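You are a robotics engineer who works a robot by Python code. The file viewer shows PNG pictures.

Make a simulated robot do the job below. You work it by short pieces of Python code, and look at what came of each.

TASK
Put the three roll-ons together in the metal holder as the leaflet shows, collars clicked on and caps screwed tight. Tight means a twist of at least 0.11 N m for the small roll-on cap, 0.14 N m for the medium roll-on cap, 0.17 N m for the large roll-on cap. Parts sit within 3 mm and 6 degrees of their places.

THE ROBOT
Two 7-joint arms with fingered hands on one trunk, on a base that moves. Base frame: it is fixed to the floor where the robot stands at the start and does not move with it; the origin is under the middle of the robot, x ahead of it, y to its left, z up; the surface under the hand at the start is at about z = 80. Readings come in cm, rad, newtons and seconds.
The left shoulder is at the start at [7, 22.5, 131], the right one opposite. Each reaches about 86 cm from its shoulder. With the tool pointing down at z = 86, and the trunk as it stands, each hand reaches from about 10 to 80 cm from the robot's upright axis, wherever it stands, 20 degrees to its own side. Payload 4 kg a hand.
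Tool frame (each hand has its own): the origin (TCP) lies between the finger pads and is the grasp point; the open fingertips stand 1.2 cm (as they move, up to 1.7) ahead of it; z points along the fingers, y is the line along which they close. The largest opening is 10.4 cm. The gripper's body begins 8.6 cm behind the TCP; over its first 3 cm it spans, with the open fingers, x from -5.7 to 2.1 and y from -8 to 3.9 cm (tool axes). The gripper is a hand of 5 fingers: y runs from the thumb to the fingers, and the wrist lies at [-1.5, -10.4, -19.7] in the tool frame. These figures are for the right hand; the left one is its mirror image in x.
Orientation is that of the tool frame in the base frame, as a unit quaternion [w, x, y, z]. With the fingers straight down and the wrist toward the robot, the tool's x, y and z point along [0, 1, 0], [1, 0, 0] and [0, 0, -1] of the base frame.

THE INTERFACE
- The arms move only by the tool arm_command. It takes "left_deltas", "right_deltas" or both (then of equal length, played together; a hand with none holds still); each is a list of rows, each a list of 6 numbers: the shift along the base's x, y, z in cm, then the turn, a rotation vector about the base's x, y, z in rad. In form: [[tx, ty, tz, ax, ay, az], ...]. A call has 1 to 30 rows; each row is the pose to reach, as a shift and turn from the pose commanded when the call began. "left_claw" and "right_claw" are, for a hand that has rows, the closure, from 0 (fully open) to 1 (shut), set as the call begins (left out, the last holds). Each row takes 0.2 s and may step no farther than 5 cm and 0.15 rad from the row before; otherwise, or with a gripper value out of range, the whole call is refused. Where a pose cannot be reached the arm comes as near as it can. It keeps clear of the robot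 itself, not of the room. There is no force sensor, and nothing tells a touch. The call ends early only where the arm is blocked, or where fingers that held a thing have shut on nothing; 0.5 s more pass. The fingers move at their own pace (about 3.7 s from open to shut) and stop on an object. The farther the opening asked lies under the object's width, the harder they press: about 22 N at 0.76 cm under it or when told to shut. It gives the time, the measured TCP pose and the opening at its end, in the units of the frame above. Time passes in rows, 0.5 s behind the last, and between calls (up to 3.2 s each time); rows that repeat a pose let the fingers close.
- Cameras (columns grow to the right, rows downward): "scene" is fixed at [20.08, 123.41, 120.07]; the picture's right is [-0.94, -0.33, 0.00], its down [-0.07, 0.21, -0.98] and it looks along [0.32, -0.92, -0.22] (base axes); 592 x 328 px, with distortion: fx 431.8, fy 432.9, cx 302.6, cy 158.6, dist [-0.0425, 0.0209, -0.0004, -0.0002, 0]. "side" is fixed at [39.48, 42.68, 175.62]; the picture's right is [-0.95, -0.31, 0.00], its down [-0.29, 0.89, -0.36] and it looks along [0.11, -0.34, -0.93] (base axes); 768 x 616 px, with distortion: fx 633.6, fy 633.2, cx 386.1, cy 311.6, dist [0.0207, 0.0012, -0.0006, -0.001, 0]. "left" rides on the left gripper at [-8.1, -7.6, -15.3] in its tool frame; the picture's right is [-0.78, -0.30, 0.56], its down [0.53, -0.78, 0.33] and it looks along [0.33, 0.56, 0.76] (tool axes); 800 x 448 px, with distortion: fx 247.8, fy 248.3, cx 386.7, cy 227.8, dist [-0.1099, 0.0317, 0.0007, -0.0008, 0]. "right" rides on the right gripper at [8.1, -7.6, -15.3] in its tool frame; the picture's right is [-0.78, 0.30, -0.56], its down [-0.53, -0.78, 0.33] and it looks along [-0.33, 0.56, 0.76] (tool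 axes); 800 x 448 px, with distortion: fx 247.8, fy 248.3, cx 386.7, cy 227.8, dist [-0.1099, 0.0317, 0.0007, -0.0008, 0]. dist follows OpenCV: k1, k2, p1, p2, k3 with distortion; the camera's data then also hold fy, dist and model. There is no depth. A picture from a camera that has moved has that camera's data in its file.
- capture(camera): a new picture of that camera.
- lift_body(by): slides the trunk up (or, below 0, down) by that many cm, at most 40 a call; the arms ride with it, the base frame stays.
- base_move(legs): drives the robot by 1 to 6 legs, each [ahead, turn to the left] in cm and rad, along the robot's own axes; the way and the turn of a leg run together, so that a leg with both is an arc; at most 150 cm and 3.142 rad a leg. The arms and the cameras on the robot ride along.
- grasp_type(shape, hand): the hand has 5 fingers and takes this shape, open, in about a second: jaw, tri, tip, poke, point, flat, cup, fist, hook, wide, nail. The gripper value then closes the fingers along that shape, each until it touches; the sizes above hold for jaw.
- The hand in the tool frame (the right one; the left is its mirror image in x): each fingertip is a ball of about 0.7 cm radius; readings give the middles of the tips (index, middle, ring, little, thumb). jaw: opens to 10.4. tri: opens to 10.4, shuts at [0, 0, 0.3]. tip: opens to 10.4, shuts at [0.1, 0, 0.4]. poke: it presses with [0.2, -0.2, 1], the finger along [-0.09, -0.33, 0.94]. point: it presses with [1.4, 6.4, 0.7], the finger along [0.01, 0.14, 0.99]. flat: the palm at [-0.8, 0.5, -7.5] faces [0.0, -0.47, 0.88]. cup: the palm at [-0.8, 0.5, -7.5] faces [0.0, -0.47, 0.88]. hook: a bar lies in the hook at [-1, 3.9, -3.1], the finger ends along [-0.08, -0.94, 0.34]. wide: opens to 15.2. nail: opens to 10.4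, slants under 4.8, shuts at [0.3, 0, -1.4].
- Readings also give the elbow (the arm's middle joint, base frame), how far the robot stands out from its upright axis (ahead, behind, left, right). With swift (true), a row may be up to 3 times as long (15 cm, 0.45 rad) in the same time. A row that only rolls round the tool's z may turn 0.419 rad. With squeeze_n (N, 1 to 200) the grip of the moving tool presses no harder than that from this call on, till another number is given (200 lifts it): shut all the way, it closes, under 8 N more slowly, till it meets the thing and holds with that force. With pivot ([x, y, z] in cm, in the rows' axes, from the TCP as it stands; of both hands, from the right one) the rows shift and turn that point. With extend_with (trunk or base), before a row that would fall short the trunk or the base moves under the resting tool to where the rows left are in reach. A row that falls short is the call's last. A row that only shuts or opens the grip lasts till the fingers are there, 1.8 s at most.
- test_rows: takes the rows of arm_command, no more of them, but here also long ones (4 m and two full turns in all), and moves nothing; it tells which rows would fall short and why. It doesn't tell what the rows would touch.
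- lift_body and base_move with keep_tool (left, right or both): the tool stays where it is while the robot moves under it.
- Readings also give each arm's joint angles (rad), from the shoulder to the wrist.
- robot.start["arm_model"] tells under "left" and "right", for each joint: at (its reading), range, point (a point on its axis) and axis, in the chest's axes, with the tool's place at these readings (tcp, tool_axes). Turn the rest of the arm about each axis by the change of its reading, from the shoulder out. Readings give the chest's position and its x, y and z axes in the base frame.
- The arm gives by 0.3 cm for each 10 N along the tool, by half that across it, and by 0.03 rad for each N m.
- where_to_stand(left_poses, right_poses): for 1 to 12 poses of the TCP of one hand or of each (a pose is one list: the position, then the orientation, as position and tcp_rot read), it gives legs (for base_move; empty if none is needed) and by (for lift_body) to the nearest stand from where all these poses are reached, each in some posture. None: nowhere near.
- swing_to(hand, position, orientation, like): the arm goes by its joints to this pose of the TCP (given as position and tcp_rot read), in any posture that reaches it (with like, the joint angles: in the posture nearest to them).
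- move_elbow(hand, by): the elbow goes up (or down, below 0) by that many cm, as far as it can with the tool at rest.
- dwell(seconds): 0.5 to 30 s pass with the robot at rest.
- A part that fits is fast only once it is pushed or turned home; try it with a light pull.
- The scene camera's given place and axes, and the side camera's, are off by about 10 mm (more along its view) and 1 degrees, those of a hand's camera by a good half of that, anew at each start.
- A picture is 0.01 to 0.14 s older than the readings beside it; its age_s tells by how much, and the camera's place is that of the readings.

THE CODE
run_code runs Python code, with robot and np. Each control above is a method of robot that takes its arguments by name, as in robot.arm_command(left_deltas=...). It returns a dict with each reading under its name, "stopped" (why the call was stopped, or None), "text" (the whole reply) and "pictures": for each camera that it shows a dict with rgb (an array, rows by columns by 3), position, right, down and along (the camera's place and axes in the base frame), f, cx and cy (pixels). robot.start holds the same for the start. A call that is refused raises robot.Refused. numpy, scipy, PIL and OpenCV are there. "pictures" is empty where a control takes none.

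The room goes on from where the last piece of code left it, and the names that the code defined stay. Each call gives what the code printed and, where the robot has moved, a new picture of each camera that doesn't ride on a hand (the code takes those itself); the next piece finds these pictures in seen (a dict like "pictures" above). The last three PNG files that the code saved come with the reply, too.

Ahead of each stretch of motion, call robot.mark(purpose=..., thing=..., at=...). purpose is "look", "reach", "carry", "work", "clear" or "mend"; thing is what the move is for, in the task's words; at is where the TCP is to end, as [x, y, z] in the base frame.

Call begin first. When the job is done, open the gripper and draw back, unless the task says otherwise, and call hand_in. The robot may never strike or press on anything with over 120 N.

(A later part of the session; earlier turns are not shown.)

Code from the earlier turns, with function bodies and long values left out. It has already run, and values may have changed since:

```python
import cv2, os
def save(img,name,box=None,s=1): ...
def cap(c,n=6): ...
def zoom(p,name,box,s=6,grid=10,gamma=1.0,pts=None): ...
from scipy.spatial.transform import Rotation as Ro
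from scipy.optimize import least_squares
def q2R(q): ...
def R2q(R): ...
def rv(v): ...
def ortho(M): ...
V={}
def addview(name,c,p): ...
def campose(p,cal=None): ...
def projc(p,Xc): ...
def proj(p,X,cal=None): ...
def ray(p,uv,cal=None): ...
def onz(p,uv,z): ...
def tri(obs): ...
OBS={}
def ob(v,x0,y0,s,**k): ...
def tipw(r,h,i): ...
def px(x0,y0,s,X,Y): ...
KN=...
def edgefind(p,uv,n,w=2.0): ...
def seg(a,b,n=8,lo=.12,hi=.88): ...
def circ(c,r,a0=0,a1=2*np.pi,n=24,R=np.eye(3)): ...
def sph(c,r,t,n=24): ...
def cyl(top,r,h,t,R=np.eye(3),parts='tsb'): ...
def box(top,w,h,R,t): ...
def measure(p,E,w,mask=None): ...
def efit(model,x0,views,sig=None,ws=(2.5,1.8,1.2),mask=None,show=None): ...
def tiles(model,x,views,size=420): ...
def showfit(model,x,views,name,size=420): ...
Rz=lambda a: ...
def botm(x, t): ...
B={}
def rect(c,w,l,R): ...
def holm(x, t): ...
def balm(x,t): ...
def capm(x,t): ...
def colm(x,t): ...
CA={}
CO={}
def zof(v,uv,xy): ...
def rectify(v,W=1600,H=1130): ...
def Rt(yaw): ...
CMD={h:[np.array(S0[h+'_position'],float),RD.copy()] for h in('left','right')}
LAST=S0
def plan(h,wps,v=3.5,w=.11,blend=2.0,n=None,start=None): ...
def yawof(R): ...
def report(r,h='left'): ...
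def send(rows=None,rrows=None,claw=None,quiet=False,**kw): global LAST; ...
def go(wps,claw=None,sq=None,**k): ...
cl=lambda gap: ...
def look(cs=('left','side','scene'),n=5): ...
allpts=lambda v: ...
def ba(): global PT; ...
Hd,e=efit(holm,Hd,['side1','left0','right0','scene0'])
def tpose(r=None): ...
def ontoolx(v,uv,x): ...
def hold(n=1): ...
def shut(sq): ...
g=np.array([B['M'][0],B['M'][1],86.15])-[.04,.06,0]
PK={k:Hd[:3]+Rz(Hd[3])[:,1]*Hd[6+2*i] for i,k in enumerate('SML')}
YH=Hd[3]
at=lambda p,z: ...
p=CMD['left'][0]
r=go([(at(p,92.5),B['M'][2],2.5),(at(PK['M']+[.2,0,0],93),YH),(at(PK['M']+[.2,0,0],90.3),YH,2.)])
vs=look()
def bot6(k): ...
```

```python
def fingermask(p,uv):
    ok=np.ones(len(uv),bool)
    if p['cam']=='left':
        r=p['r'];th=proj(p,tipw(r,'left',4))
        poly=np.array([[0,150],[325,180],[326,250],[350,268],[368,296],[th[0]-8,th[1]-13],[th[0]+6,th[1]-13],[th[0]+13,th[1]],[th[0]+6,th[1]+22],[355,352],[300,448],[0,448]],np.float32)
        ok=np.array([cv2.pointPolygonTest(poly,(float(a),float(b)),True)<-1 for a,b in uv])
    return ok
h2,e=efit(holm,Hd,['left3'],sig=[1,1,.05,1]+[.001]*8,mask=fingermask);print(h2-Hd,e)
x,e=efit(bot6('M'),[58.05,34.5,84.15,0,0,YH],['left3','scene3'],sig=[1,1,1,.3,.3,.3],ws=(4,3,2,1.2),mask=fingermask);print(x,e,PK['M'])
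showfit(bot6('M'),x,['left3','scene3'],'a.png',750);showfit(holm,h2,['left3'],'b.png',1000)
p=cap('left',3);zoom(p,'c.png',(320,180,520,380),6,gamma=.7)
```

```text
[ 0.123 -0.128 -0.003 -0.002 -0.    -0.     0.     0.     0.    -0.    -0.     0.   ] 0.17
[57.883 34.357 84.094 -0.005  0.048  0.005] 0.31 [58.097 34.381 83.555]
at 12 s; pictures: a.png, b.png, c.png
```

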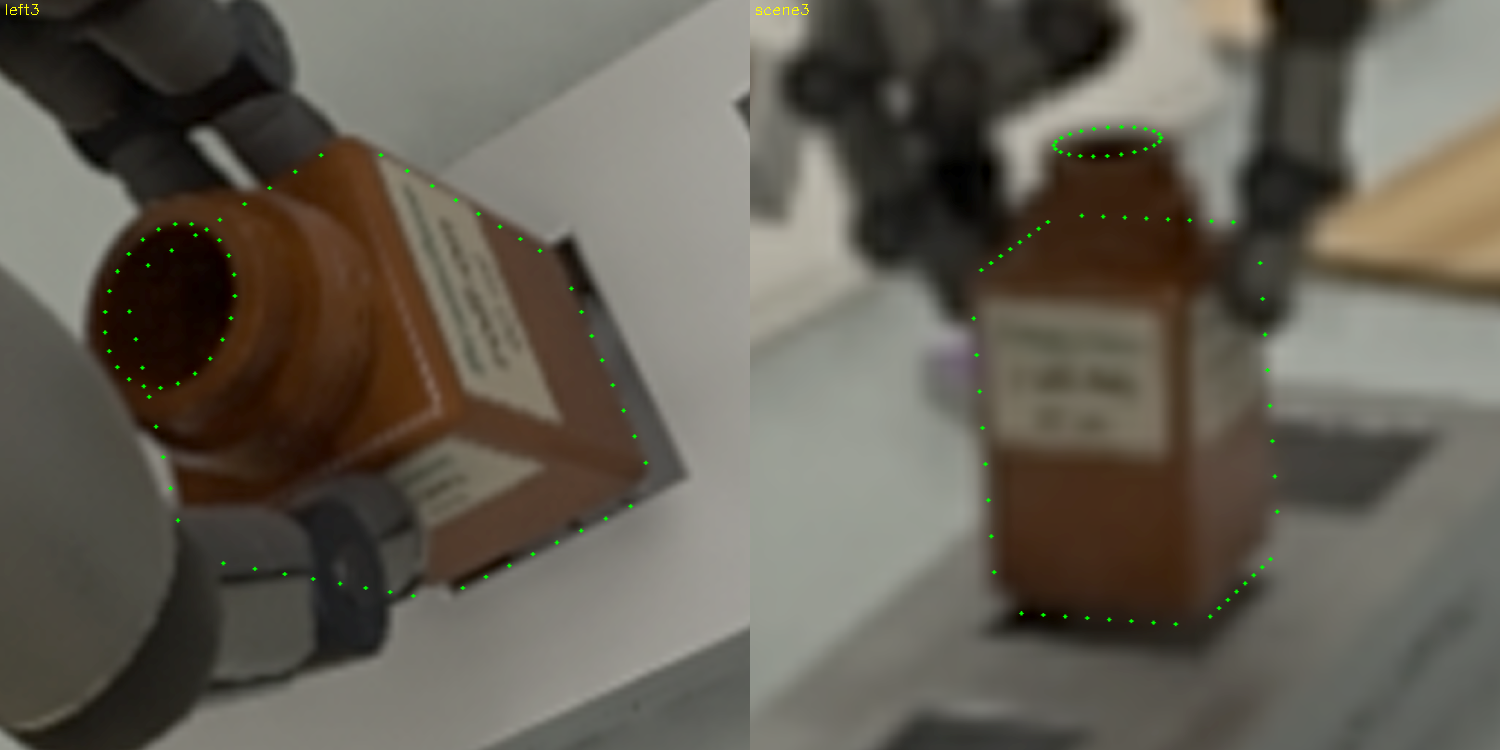

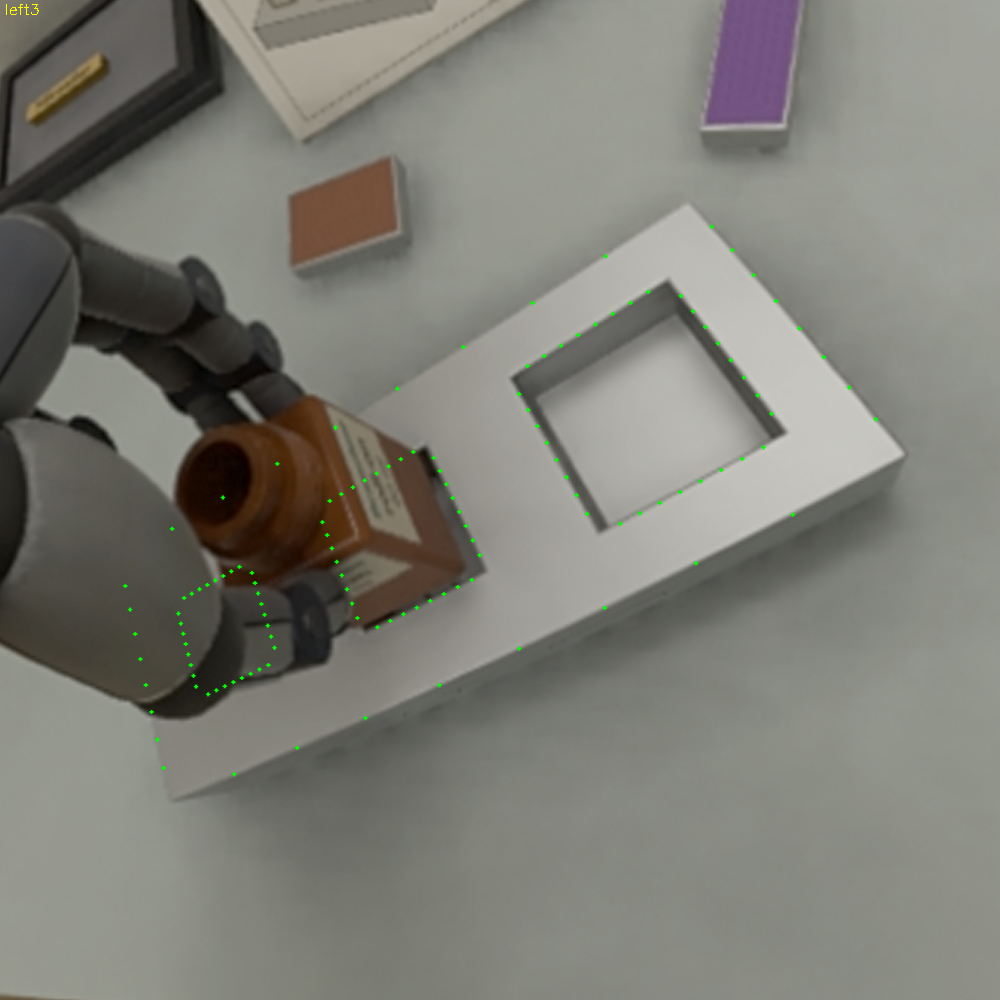

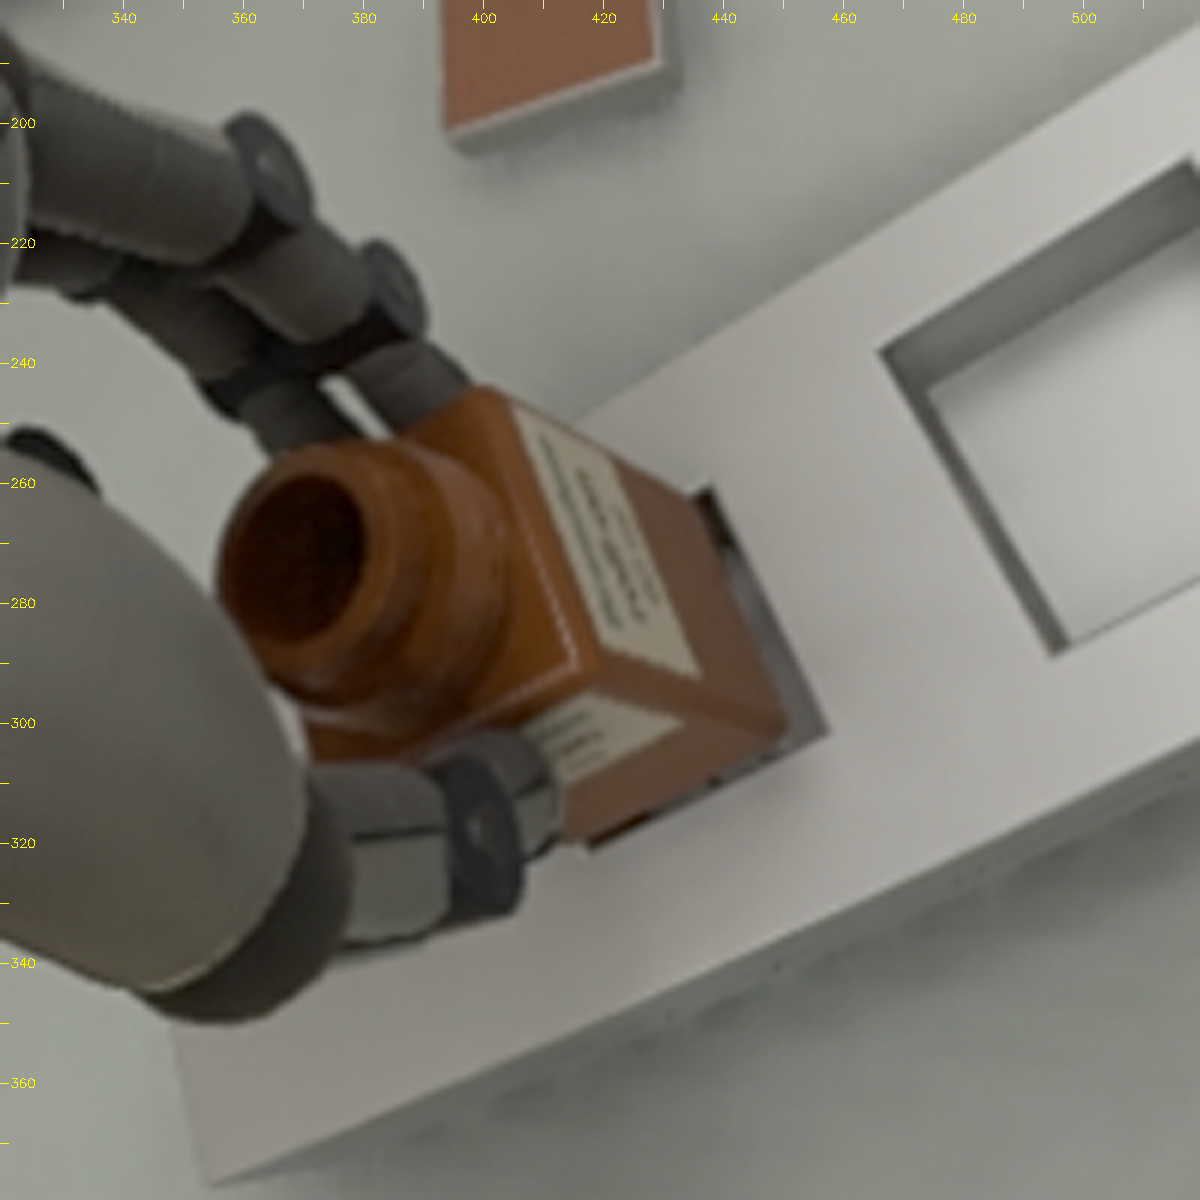

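```python
def holder_corners(x):
    R=Rz(x[3]);o={}
    for n,c,w,l in [('h',x[:3],x[4],x[5])]+[('p'+k,x[:3]+R[:,1]*x[6+2*i],x[7+2*i],x[7+2*i]) for i,k in enumerate('SML')]:
        for s,(a,b) in dict(FL=(1,1),FR=(1,-1),NL=(-1,1),NR=(-1,-1)).items(): o[n+s]=c+R@np.array([a*w,b*l,0])/2
    return o
def register(v,E,sig=(.3,.3,.3,.01,.01,.01),ws=(3,2,1.2),mask=fingermask):
    p=V[v];p['d']=np.zeros(6)
    for w in ws:
        q,n,ok=measure(p,E,w,mask)
        def f(d):
            p['d']=d;return np.r_[((proj(p,E[:,:3])-q)*n).sum(1)[ok],d/np.array(sig)*.3]
        s=least_squares(f,p['d'],loss='cauchy',f_scale=.4);p['d']=s.x
    return s.x,np.median(abs(s.fun))
print(register('left3',holm(Hd,0)))
hc=holder_corners(Hd)
for n in ['hFR','hNR','hNL','pLFL','pLFR','pLNL','pLNR','pMFR','pMNR']: OBS[n]['left3']=proj(V['left3'],hc[n])
for v in ['side1','left0']:
    d0=V[v].get('d',0);print(register(v,holm(Hd,0),mask=None))
    for n in hc:
        OBS[n].pop('side0',None);OBS[n][v]=proj(V[v],hc[n])
    V[v]['d']=d0
V['left3']['d']=0
s=ba()
Hd,e=efit(holm,Hd,['side1','left0','right0','scene0','left3'],mask=lambda p,uv: fingermask(p,uv) if 'left_position' in p['r'] else np.ones(len(uv),bool));print(Hd,e)
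PK={k:Hd[:3]+Rz(Hd[3])[:,1]*Hd[6+2*i] for i,k in enumerate('SML')};YH=Hd[3]
for v in['left3','scene3']:
    h2,e=efit(holm,Hd,[v],sig=[1,1 if v[0]=='l' else .03,.03,1]+[.001]*8,mask=fingermask);print(v,(h2-Hd)[:4],e)
x,e=efit(bot6('M'),x,['left3','scene3'],sig=[1,1,1,.3,.3,.3],ws=(2,1.2,1),mask=fingermask);print(x,e,PK['M'])
for v,X,uv,sg in KN: print(v,proj(V[v],X)-uv)
for n in ['mS','mM','mL','coS','bdFL']: print(n,PT[n])
```

```text
(array([-0.295,  0.28 ,  0.055,  0.003,  0.01 , -0.006]), np.float64(0.16942246918156345))
(array([-0.071, -0.065,  0.042, -0.001,  0.001,  0.001]), np.float64(0.08741444462937928))
(array([-0.074,  0.052, -0.047,  0.002,  0.001, -0.001]), np.float64(0.07802580948066004))
{'scene': array([ 0.273, -0.587, -0.218, -0.003,  0.006,  0.012]), 'side': array([ 0.372, -0.224, -0.313, -0.006,  0.003, -0.002]), 'left': array([ 0.144, -0.111,  0.231,  0.004, -0.011, -0.002]), 'right': array([ 0.064, -0.384,  0.376,  0.003, -0.001,  0.003])} {'left0': array([ 0.024, -0.042,  0.022,  0.001,  0.001,  0.   ]), 'right0': array([ 0.007, -0.013,  0.011,  0.001, -0.   ,  0.   ]), 'left1': array([-0.014,  0.012, -0.048, -0.   , -0.001,  0.   ]), 'right1': array([-0.004,  0.01 , -0.009, -0.   ,  0.   , -0.   ]), 'left3': array([-0.008,  0.038,  0.01 , -0.001, -0.   , -0.   ])}
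[58.176 33.483 83.626  0.018  8.885 23.853  7.959  3.517  0.792  4.392 -7.399  5.395] 0.18
left3 [ 0.012 -0.    -0.023 -0.   ] 0.09
scene3 [ 0.063 -0.007  0.017  0.006] 0.29
[57.834 34.375 84.173  0.     0.042  0.011] 0.23 [58.161 34.275 83.626]
side0 [-0.129 -0.026]
side0 [ 1.043 -0.663]
scene0 [0.255 0.303]
left0 [-0.682  1.147]
left0 [ 0.641 -0.339]
left0 [-0.656  0.625]
left0 [-1.417 -0.352]
right0 [-0.118  0.227]
right0 [-0.384 -0.232]
right0 [0.061 0.668]
right0 [1.27  0.917]
scene1 [-0.892 -0.169]
mS [ 62.038 -14.324  88.511]
mM [62.738 -5.861 89.076]
mL [56.362 -8.91  89.553]
coS [ 48.812 -12.675  82.759]
bdFL [67.023  4.234 80.726]
at 12 s; pictures: none, as the robot has not moved
```

```python
def grabrel(b,Rb):
    p,R=tpose();return R.T@(np.array(b)-p),R.T@Rb
def tcpfor(rel,b,Rb):
    R=Rb@rel[1].T;return np.array(b)-R@rel[0],R
def objnow(rel):
    p,R=tpose();return p+R@rel[0],R@rel[1]
def comp(pR):
    p,R=tpose();return pR[0]+CMD['left'][0]-p, CMD['left'][1]@R.T@pR[1]
R6=lambda x: rv([x[3],x[4],0])@Rz(x[5])
rel=grabrel(x[:3],R6(x))
go([comp(tcpfor(rel,at(PK['M'],83.9),Rz(YH)))],v=.6,blend=1)
b,Rb=objnow(rel);print(b-PK['M'])
assert np.abs((b-PK['M'])[:2]).max()<.13
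go([comp(tcpfor(rel,at(PK['M'],81.1),Rz(YH)))],v=.7,blend=1)
b,Rb=objnow(rel);vs=look(('left','scene'))
x,e=efit(bot6('M'),[*b,0,0,YH],vs,sig=[1,1,1,.3,.3,.3],ws=(2,1.2,1),mask=fingermask);print(b,x,e)
showfit(bot6('M'),x,vs,'a.png',750)
```

```text
t 12.5 stop None pos [58.4, 34.4, 90.13] err [0.041 0.114 0.083] rerr [-0.005  0.003  0.001] gap 3.58
[-0.129 -0.053  0.278]
t 13.8 stop None pos [58.47, 34.3, 87.35] err [-0.001 -0.02   0.105] rerr [0.003 0.003 0.005] gap 3.6
['left4', 'scene4']
[58.119 34.194 81.121] [58.208 34.155 81.166 -0.02   0.014  0.015] 0.19
at 14 s; pictures: scene, side, a.png
```

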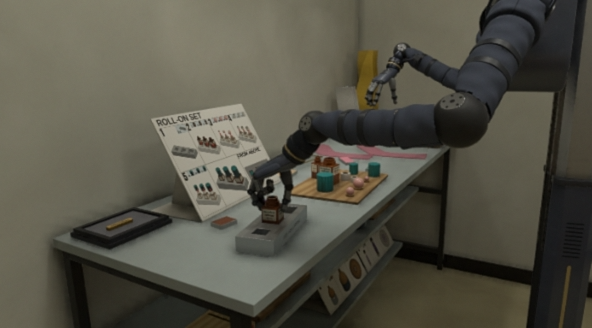

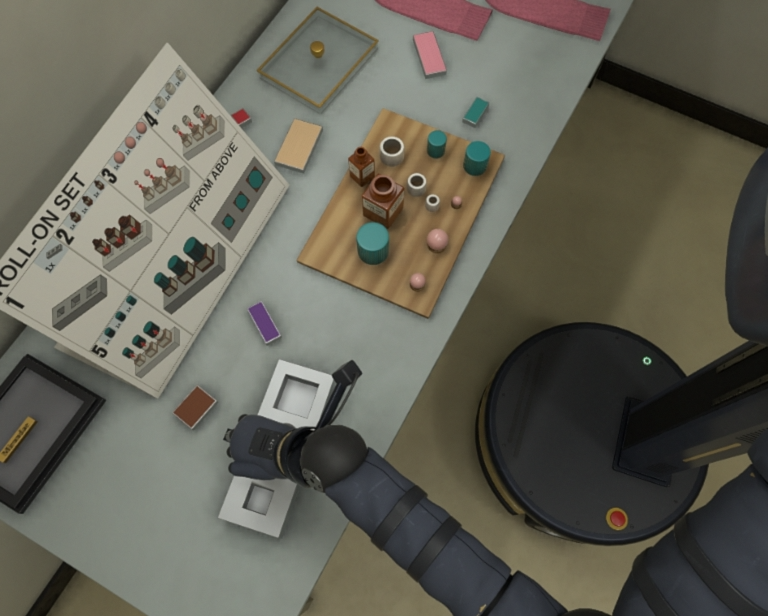

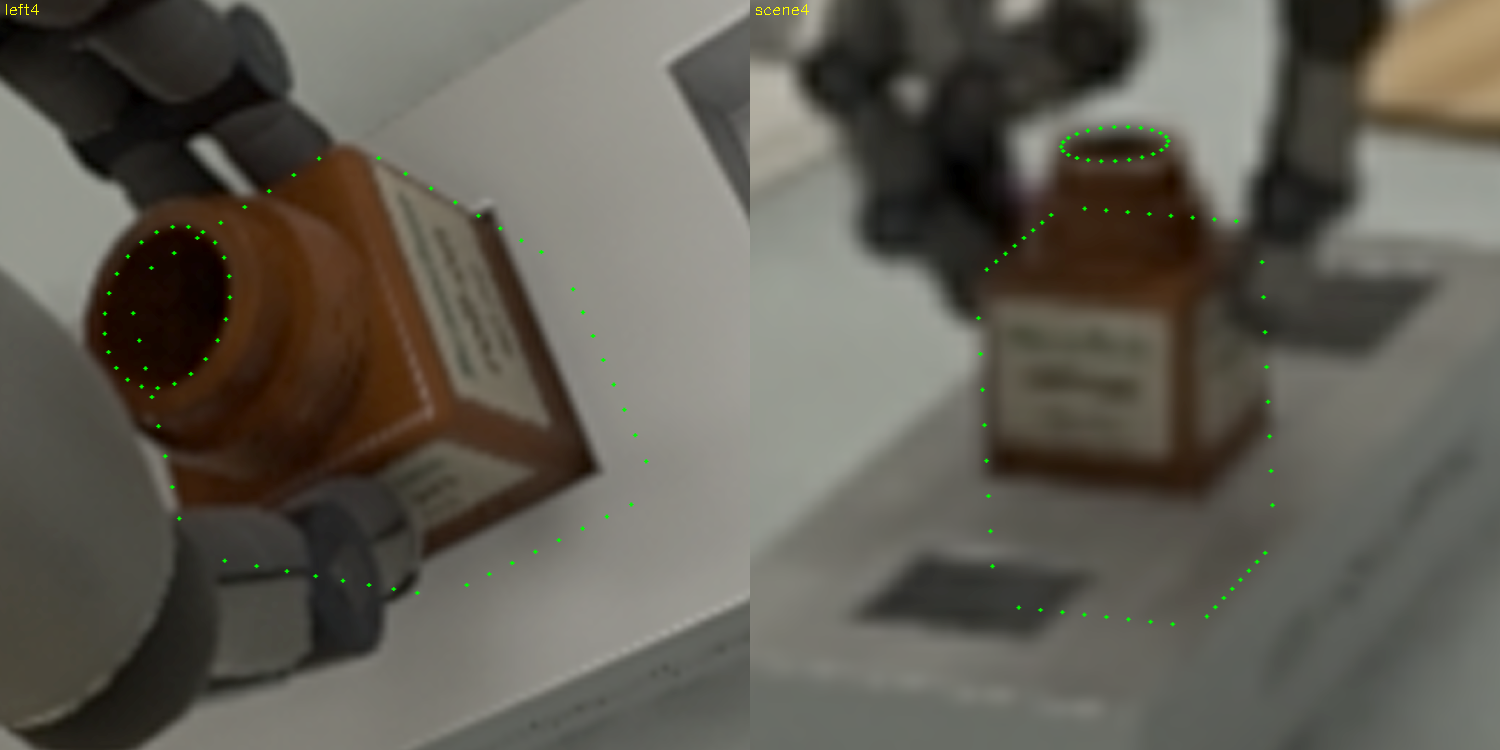

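```python
def release(gap,n=None):
    r=send(hold(n or 1),claw=cl(gap));return r
ZB=PT['bdFL'][2]
for k in 'SL':
    B[k],e=efit(botm,B[k],['side0','right0','left0','left1','right1'],ws=(1.5,1.2,1));print(k,B[k],np.degrees(B[k][2]),e)
robot.mark(purpose='clear',thing='medium roll-on bottle',at=at(CMD['left'][0],93).tolist())
release(7.0)
yl=B['L'][2];g=at(B['L'],86.6)+Rt(yl)@[.2,.2,0]
robot.mark(purpose='reach',thing='large roll-on bottle',at=g.tolist())
p=CMD['left'][0]
go([(at(p,94),YH,2.5),(at(g,94.5),yl),(at(g,91),yl,2.),(g,yl,1.5)])
vs=look(('left','right'))
print(LAST['left_fingertips'])
zoom(V[vs[0]],'a.png',(320,180,520,380),6,gamma=.7);zoom(V[vs[1]],'b.png',(280,20,400,140),8,gamma=.7)
```

```text
S [ 62.055 -14.324  -0.502   3.071   5.743   7.787   0.617] -28.77370721250164 0.25
L [56.418 -8.882 -0.254  4.916  6.777  8.779  1.377] -14.538985027077114 0.25
t 15.5 stop None pos [58.43, 34.48, 87.33] err [-0.041  0.16   0.085] rerr [ 0.006  0.003 -0.   ] gap 7.1
t 20.2 stop None pos [56.56, -8.79, 86.69] err [-0.102 -0.052  0.09 ] rerr [ 0.003 -0.     0.003] gap 7.11
['left5', 'right5']
[[-0.83, 4.09, 0.47], [0.75, 4.26, 0.46], [2.48, -0.66, -5.59], [3.53, -0.86, -6.26], [-0.01, -4.29, 0.22]]
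at 20 s; pictures: scene, side, a.png, b.png
```

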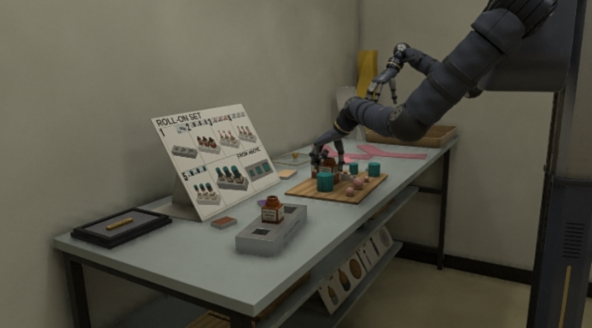

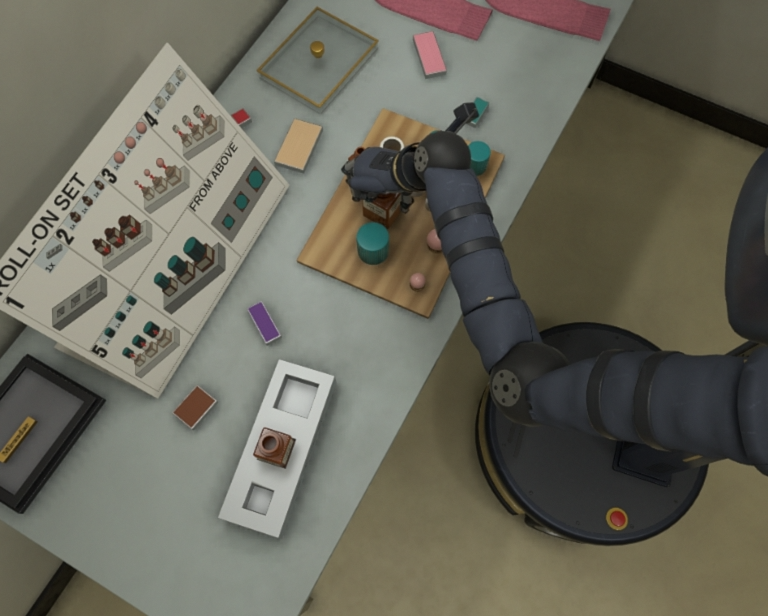

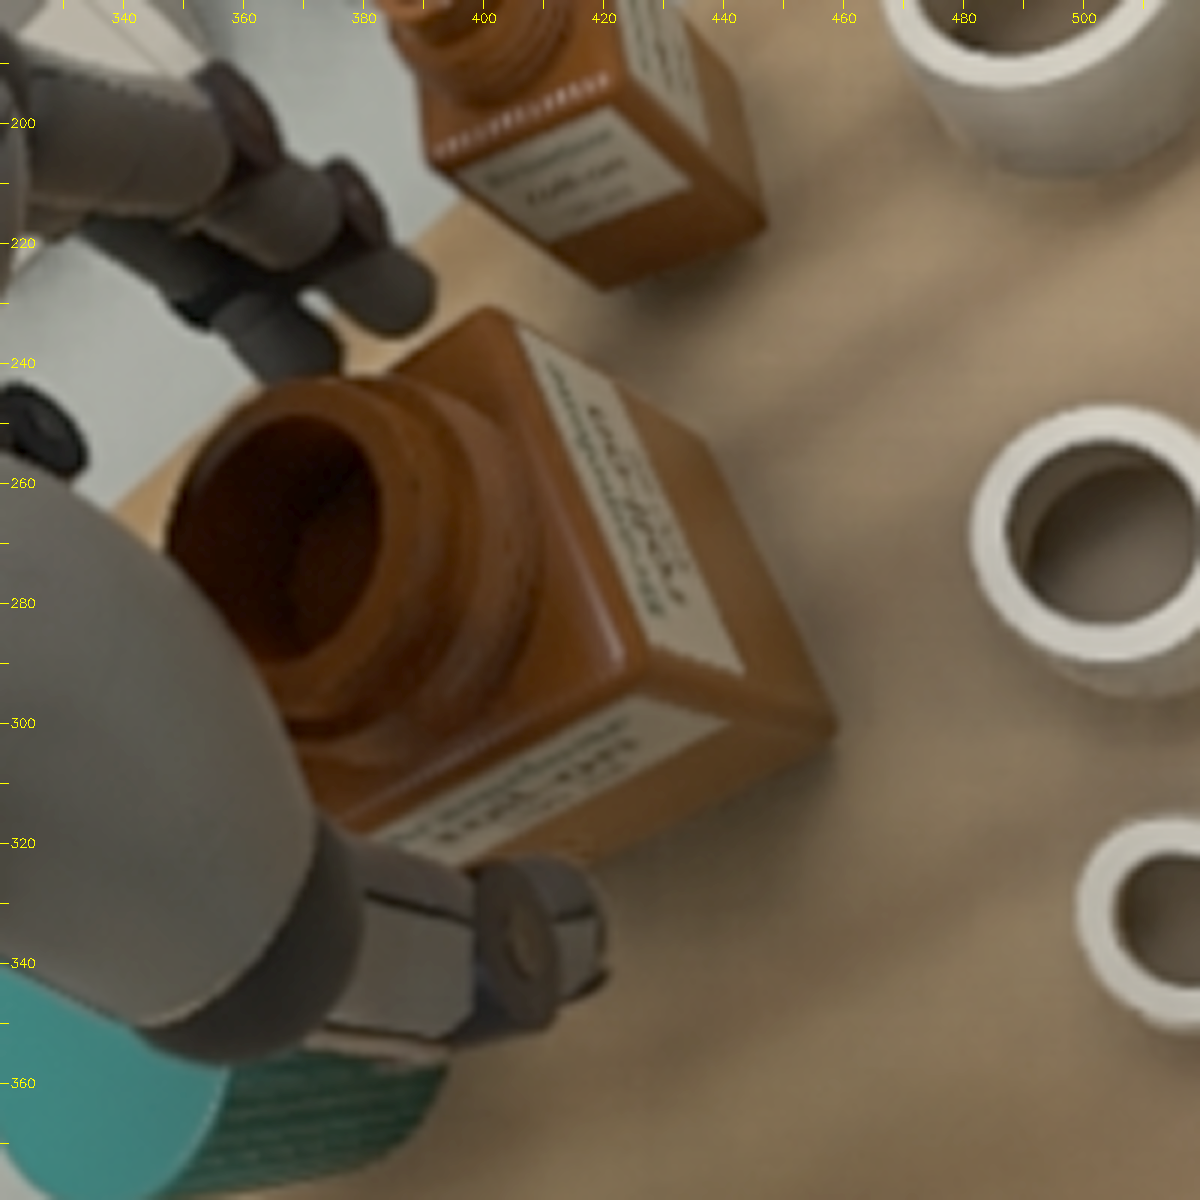

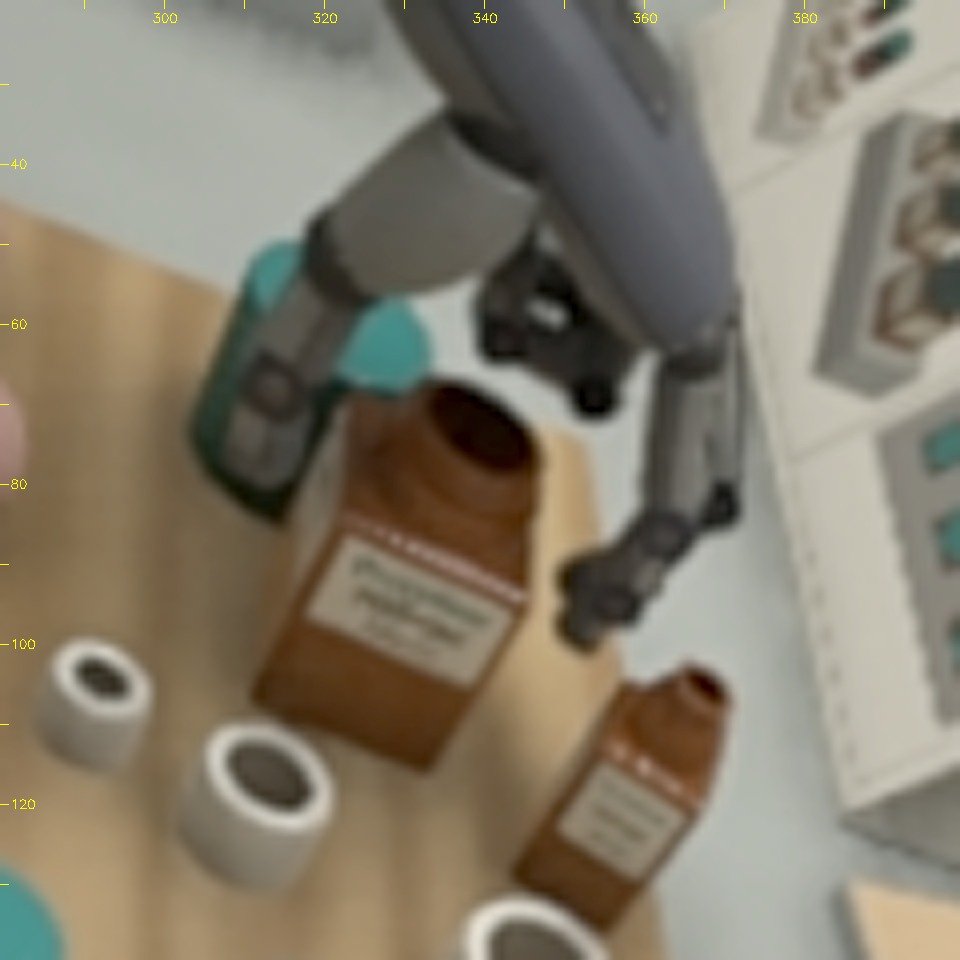

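```python
def shut(sq,n=3):
    r=send(hold(1),claw=1,squeeze_n=sq);print(r['left_fingertips'])
    if n: r=send(hold(n));print(r['left_fingertips'])
    return r
shut(22,2)
vs=look(('left','right'))
x,e=efit(bot6('L'),[*at(B['L'],ZB),0,0,yl],vs,sig=[1,1,1,.3,.3,.3],ws=(3,2,1.2,1),mask=fingermask);print(x,e)
rel=grabrel(x[:3],R6(x));print(rel[0])
robot.mark(purpose='carry',thing='large roll-on bottle',at=at(PK['L']+[.2,.2,0],87.1).tolist())
go([(CMD['left'][0]+[0,0,2.5],yl)],v=1.)
def tox(b,Rb):
    z=Rb[:,2];t=np.cross([0,0,1],z);R=rv(-t)@Rb;return np.array([*b,t[0],t[1],np.arctan2(R[1,0],R[0,0])])
vs=look(('left','right'))
x,e=efit(bot6('L'),tox(*objnow(rel)),vs,sig=[1,1,1,.3,.3,.3],ws=(4,3,2,1.2,1),mask=fingermask);print(x,e,grabrel(x[:3],R6(x))[0])
showfit(bot6('L'),x,vs,'a.png',750);print(LAST['left_fingertips'])
```

```text
t 22.1 stop None pos [56.55, -8.75, 86.68] err [-0.112 -0.012  0.08 ] rerr [ 0.003 -0.     0.003] gap 4.2
[[-0.9, 2.8, 0.38], [0.78, 2.8, 0.47], [2.41, -0.7, -6.03], [3.61, -0.84, -6.72], [-0.04, -3.28, 0.28]]
t 22.7 stop None pos [56.56, -8.75, 86.69] err [-0.102 -0.012  0.09 ] rerr [ 0.003 -0.     0.003] gap 4.16
[[-0.9, 2.8, 0.38], [0.78, 2.8, 0.47], [2.5, -0.64, -6.38], [3.54, -0.74, -6.88], [-0.04, -3.28, 0.28]]
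['left6', 'right6']
[56.171 -9.042 81.099  0.01  -0.009 -0.267] 0.4
[-0.395 -0.302  5.59 ]
t 23.8 stop None pos [56.72, -8.7, 89.12] err [0.058 0.038 0.02 ] rerr [ 0.003 -0.     0.003] gap 4.16
['left7', 'right7']
[56.251 -9.059 83.344  0.003  0.011 -0.345] 0.31 [-0.48  -0.364  5.775]
[[-0.9, 2.8, 0.38], [0.78, 2.8, 0.47], [2.48, -0.5, -6.58], [3.71, -0.57, -7.1], [-0.04, -3.28, 0.28]]
at 24 s; pictures: scene, side, a.png
```

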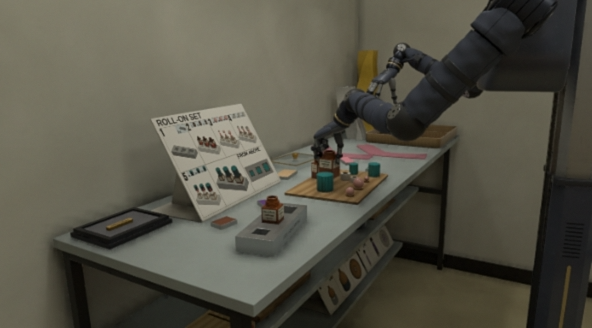

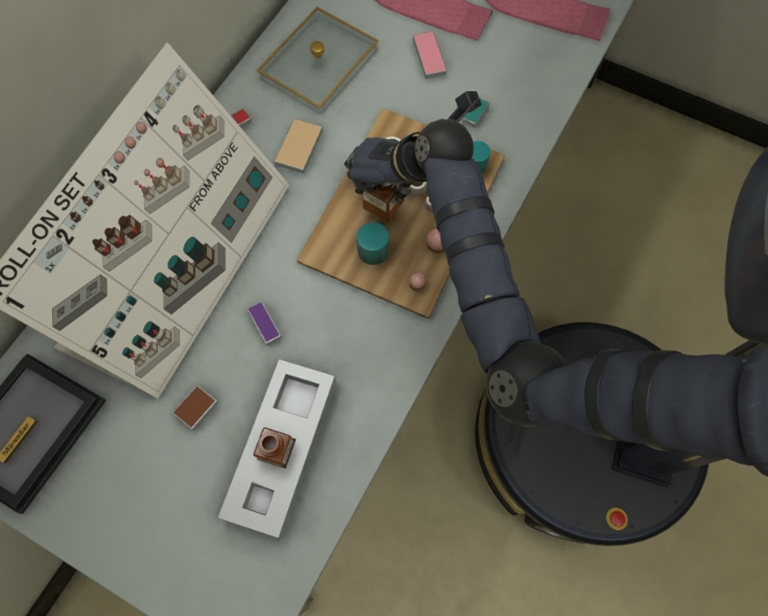

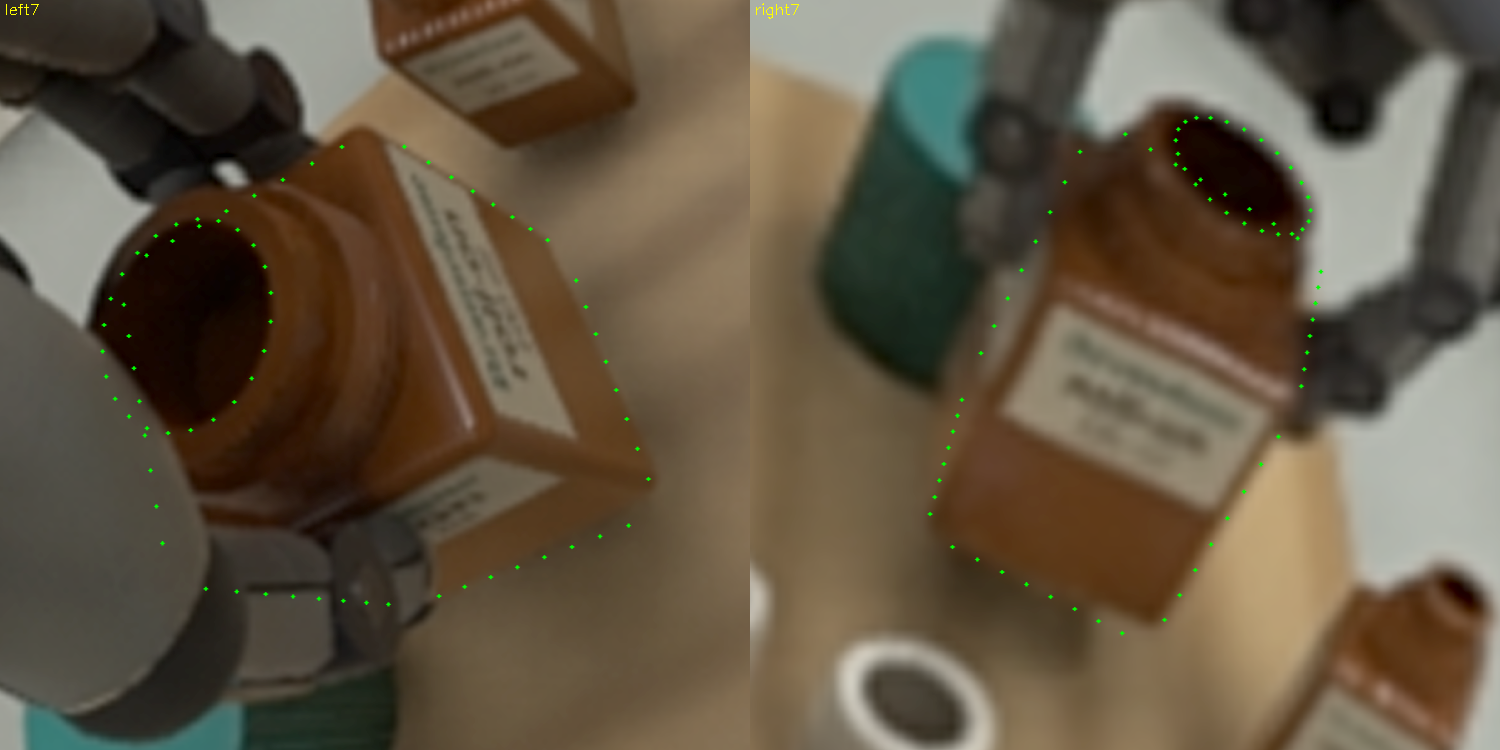

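```python
def labels(b,R,w,lw,z0,z1,t,mincos=.2):
    o=[]
    for a in range(4):
        Q=R@Rz(a*np.pi/2);c=b+Q[:,0]*w/2;d=t-c-Q[:,2]*z1
        if np.dot(Q[:,0],d)/np.linalg.norm(d)>mincos:
            q=[c+Q[:,1]*s*lw/2+Q[:,2]*z for s,z in[(-1,z0),(1,z0),(1,z1),(-1,z1)]];o+=[seg(q[i],q[(i+1)%4],6) for i in range(4)]
    return np.vstack(o) if o else np.zeros((0,6))
def onplane(v,uv,c,n):
    t,d=ray(V[v],uv);return t+d*np.dot(c-t,n)/np.dot(d,n)
R=Rz(B['L'][2]);b=at(B['L'],ZB)
for a in[(520,327),(606,372),(745,672),(655,644)]: print(R.T@(onplane('left5',px(320,180,6,*a),b-R[:,1]*2.47,R[:,1])-b))
R=Rz(B['S'][2]);b=at(B['S'],ZB)
for a in[(455,168),(612,108),(692,188),(546,243)]: print(R.T@(onplane('left5',px(320,180,6,*a),b-R[:,0]*1.53,R[:,0])-b))
zoom(np.hstack([V['left6']['rgb'][220:340,340:470],V['left7']['rgb'][220:340,340:470]]),'a.png',(0,0,260,120),6,gamma=.7)
zoom(np.hstack([V[v]['rgb'][50:130,300:370] for v in('right5','right6','right7')]),'b.png',(0,0,210,80),7,gamma=.7)
```

```text
[ 2.646 -2.47   5.584]
[ 2.875 -2.47   2.986]
[-1.805 -2.47   2.773]
[-1.859 -2.47   5.497]
[-1.53   1.094  5.367]
[-1.53  -1.329  5.192]
[-1.53  -1.273  2.467]
[-1.53   1.212  2.539]
at 24 s; pictures: a.png, b.png
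```

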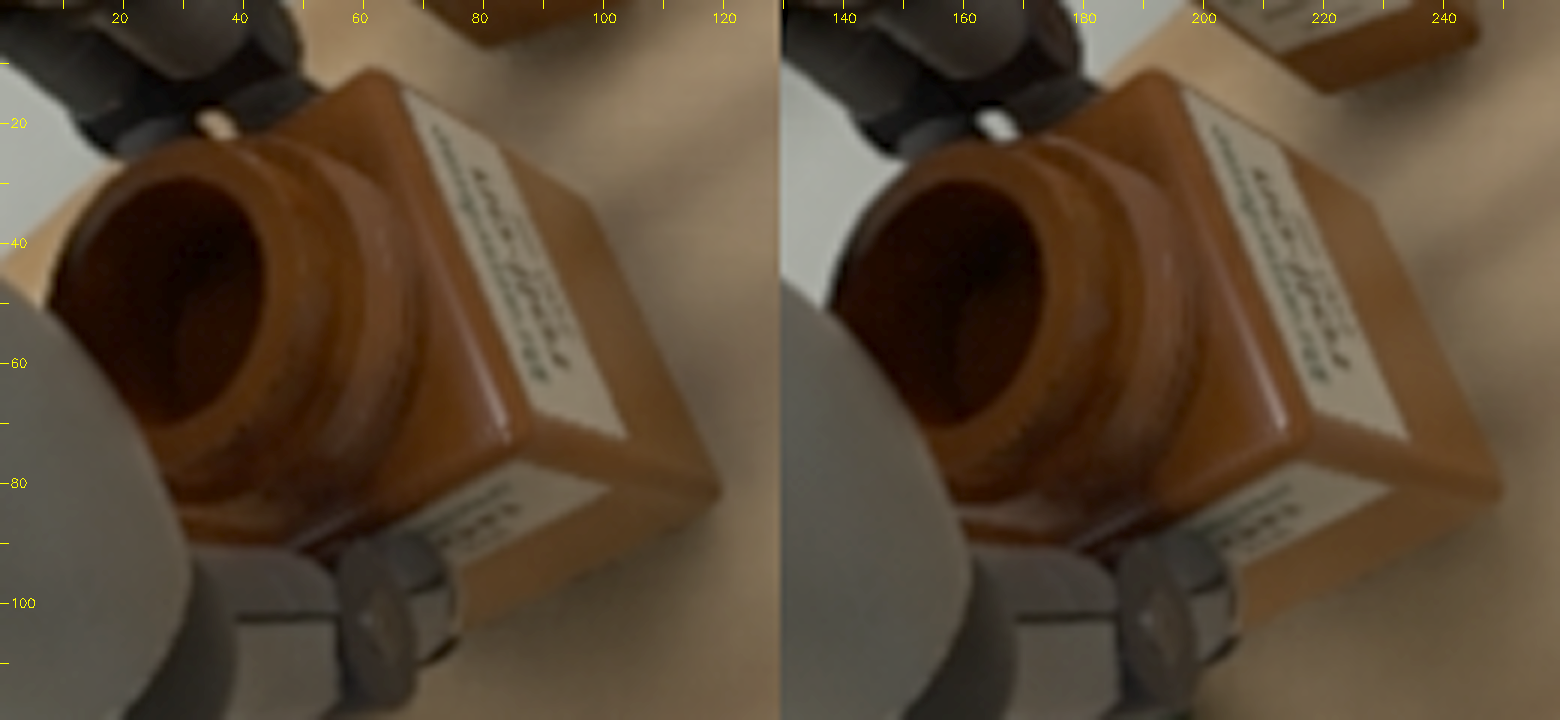

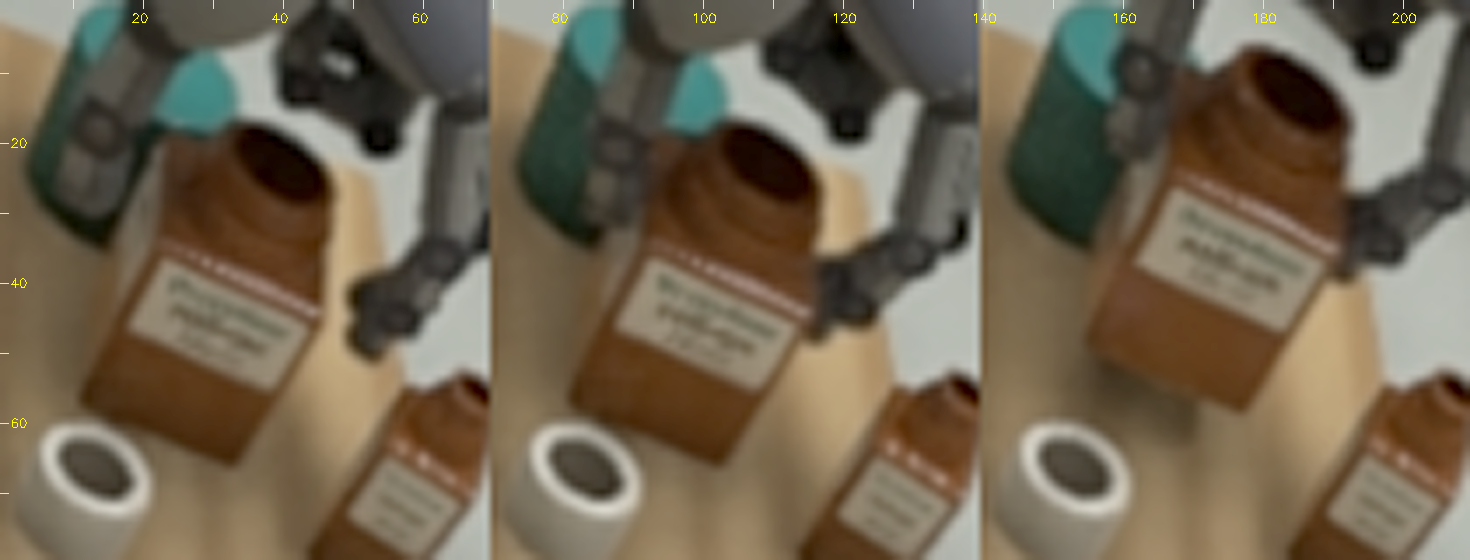

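```python
for k in 'SML':
    CO[k],e=efit(colm,CO[k],['right0','side0','left1','right1'],ws=(2,1.5,1.2));print('col',k,CO[k],e)
    CA[k],e=efit(capm,CA[k],['right0','side0','scene0','right1']+(['left1'] if k!='M' else []),ws=(2,1.5,1.2));print('cap',k,CA[k],e)
def rings(x): return np.vstack([circ([x[0],x[1],ZB+x[2]],x[3]),circ([x[0],x[1],ZB+x[2]],x[4])])
def statics(x,t): return np.vstack([rings(CO[k]) for k in 'SML']+[botm(B['S'],t),capm(CA['S'],t)])
def overlay(v,E,name,box=(300,100,700,448),s=4): 
    zoom(V[v],name,box,s,gamma=.7,pts=proj(V[v],E[:,:3]))
v='left5';t=campose(V[v])[0]
overlay(v,np.vstack([statics(0,t),botm(B['L'],t)]),'a.png')
for v in['left2','left5','left6','left7']:
    p,R=tpose(V[v]['r']);c=V[v];print(v,R.T@(c['position']-p),Ro.from_matrix(R.T@c['R0']).as_rotvec())
    for k in 'SML':
        y,e=efit(lambda x,t:rings(x),CO[k],[v],sig=[1,1,.01,.01,.01],ws=(3,2,1.2));print(k,(y-CO[k])[:2],e)
```

```text
col S [ 48.808 -12.655   2.04    1.085   0.702] 0.2
cap S [ 51.434 -23.527   3.829   1.581] 0.27
col M [ 52.411 -15.094   2.466   1.537   1.11 ] 0.18
cap M [ 44.008 -22.705   4.578   2.04 ] 0.27
col L [ 58.493 -20.016   2.965   2.034   1.568] 0.18
cap L [55.646 -1.326  5.357  2.528] 0.3
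left2 [ -8.074  -7.537 -15.288] [-0.674 -0.672 -2.507]
S [ 0.07  -0.027] 0.07
M [ 0.067 -0.024] 0.08
L [ 0.074 -0.028] 0.06
left5 [ -8.048  -7.604 -15.32 ] [-0.668 -0.673 -2.506]
S [ 0.033 -0.131] 0.09
M [ 0.032 -0.12 ] 0.07
L [ 0.028 -0.125] 0.07
left6 [ -8.065  -7.589 -15.31 ] [-0.669 -0.673 -2.507]
S [ 0.034 -0.133] 0.15
M [ 0.036 -0.122] 0.07
L [ 0.035 -0.134] 0.07
left7 [ -8.172  -7.645 -15.31 ] [-0.671 -0.674 -2.504]
S [ 0.151 -0.127] 0.08
M [ 0.155 -0.128] 0.07
L [ 0.163 -0.155] 0.07
at 24 s; pictures: a.png
```

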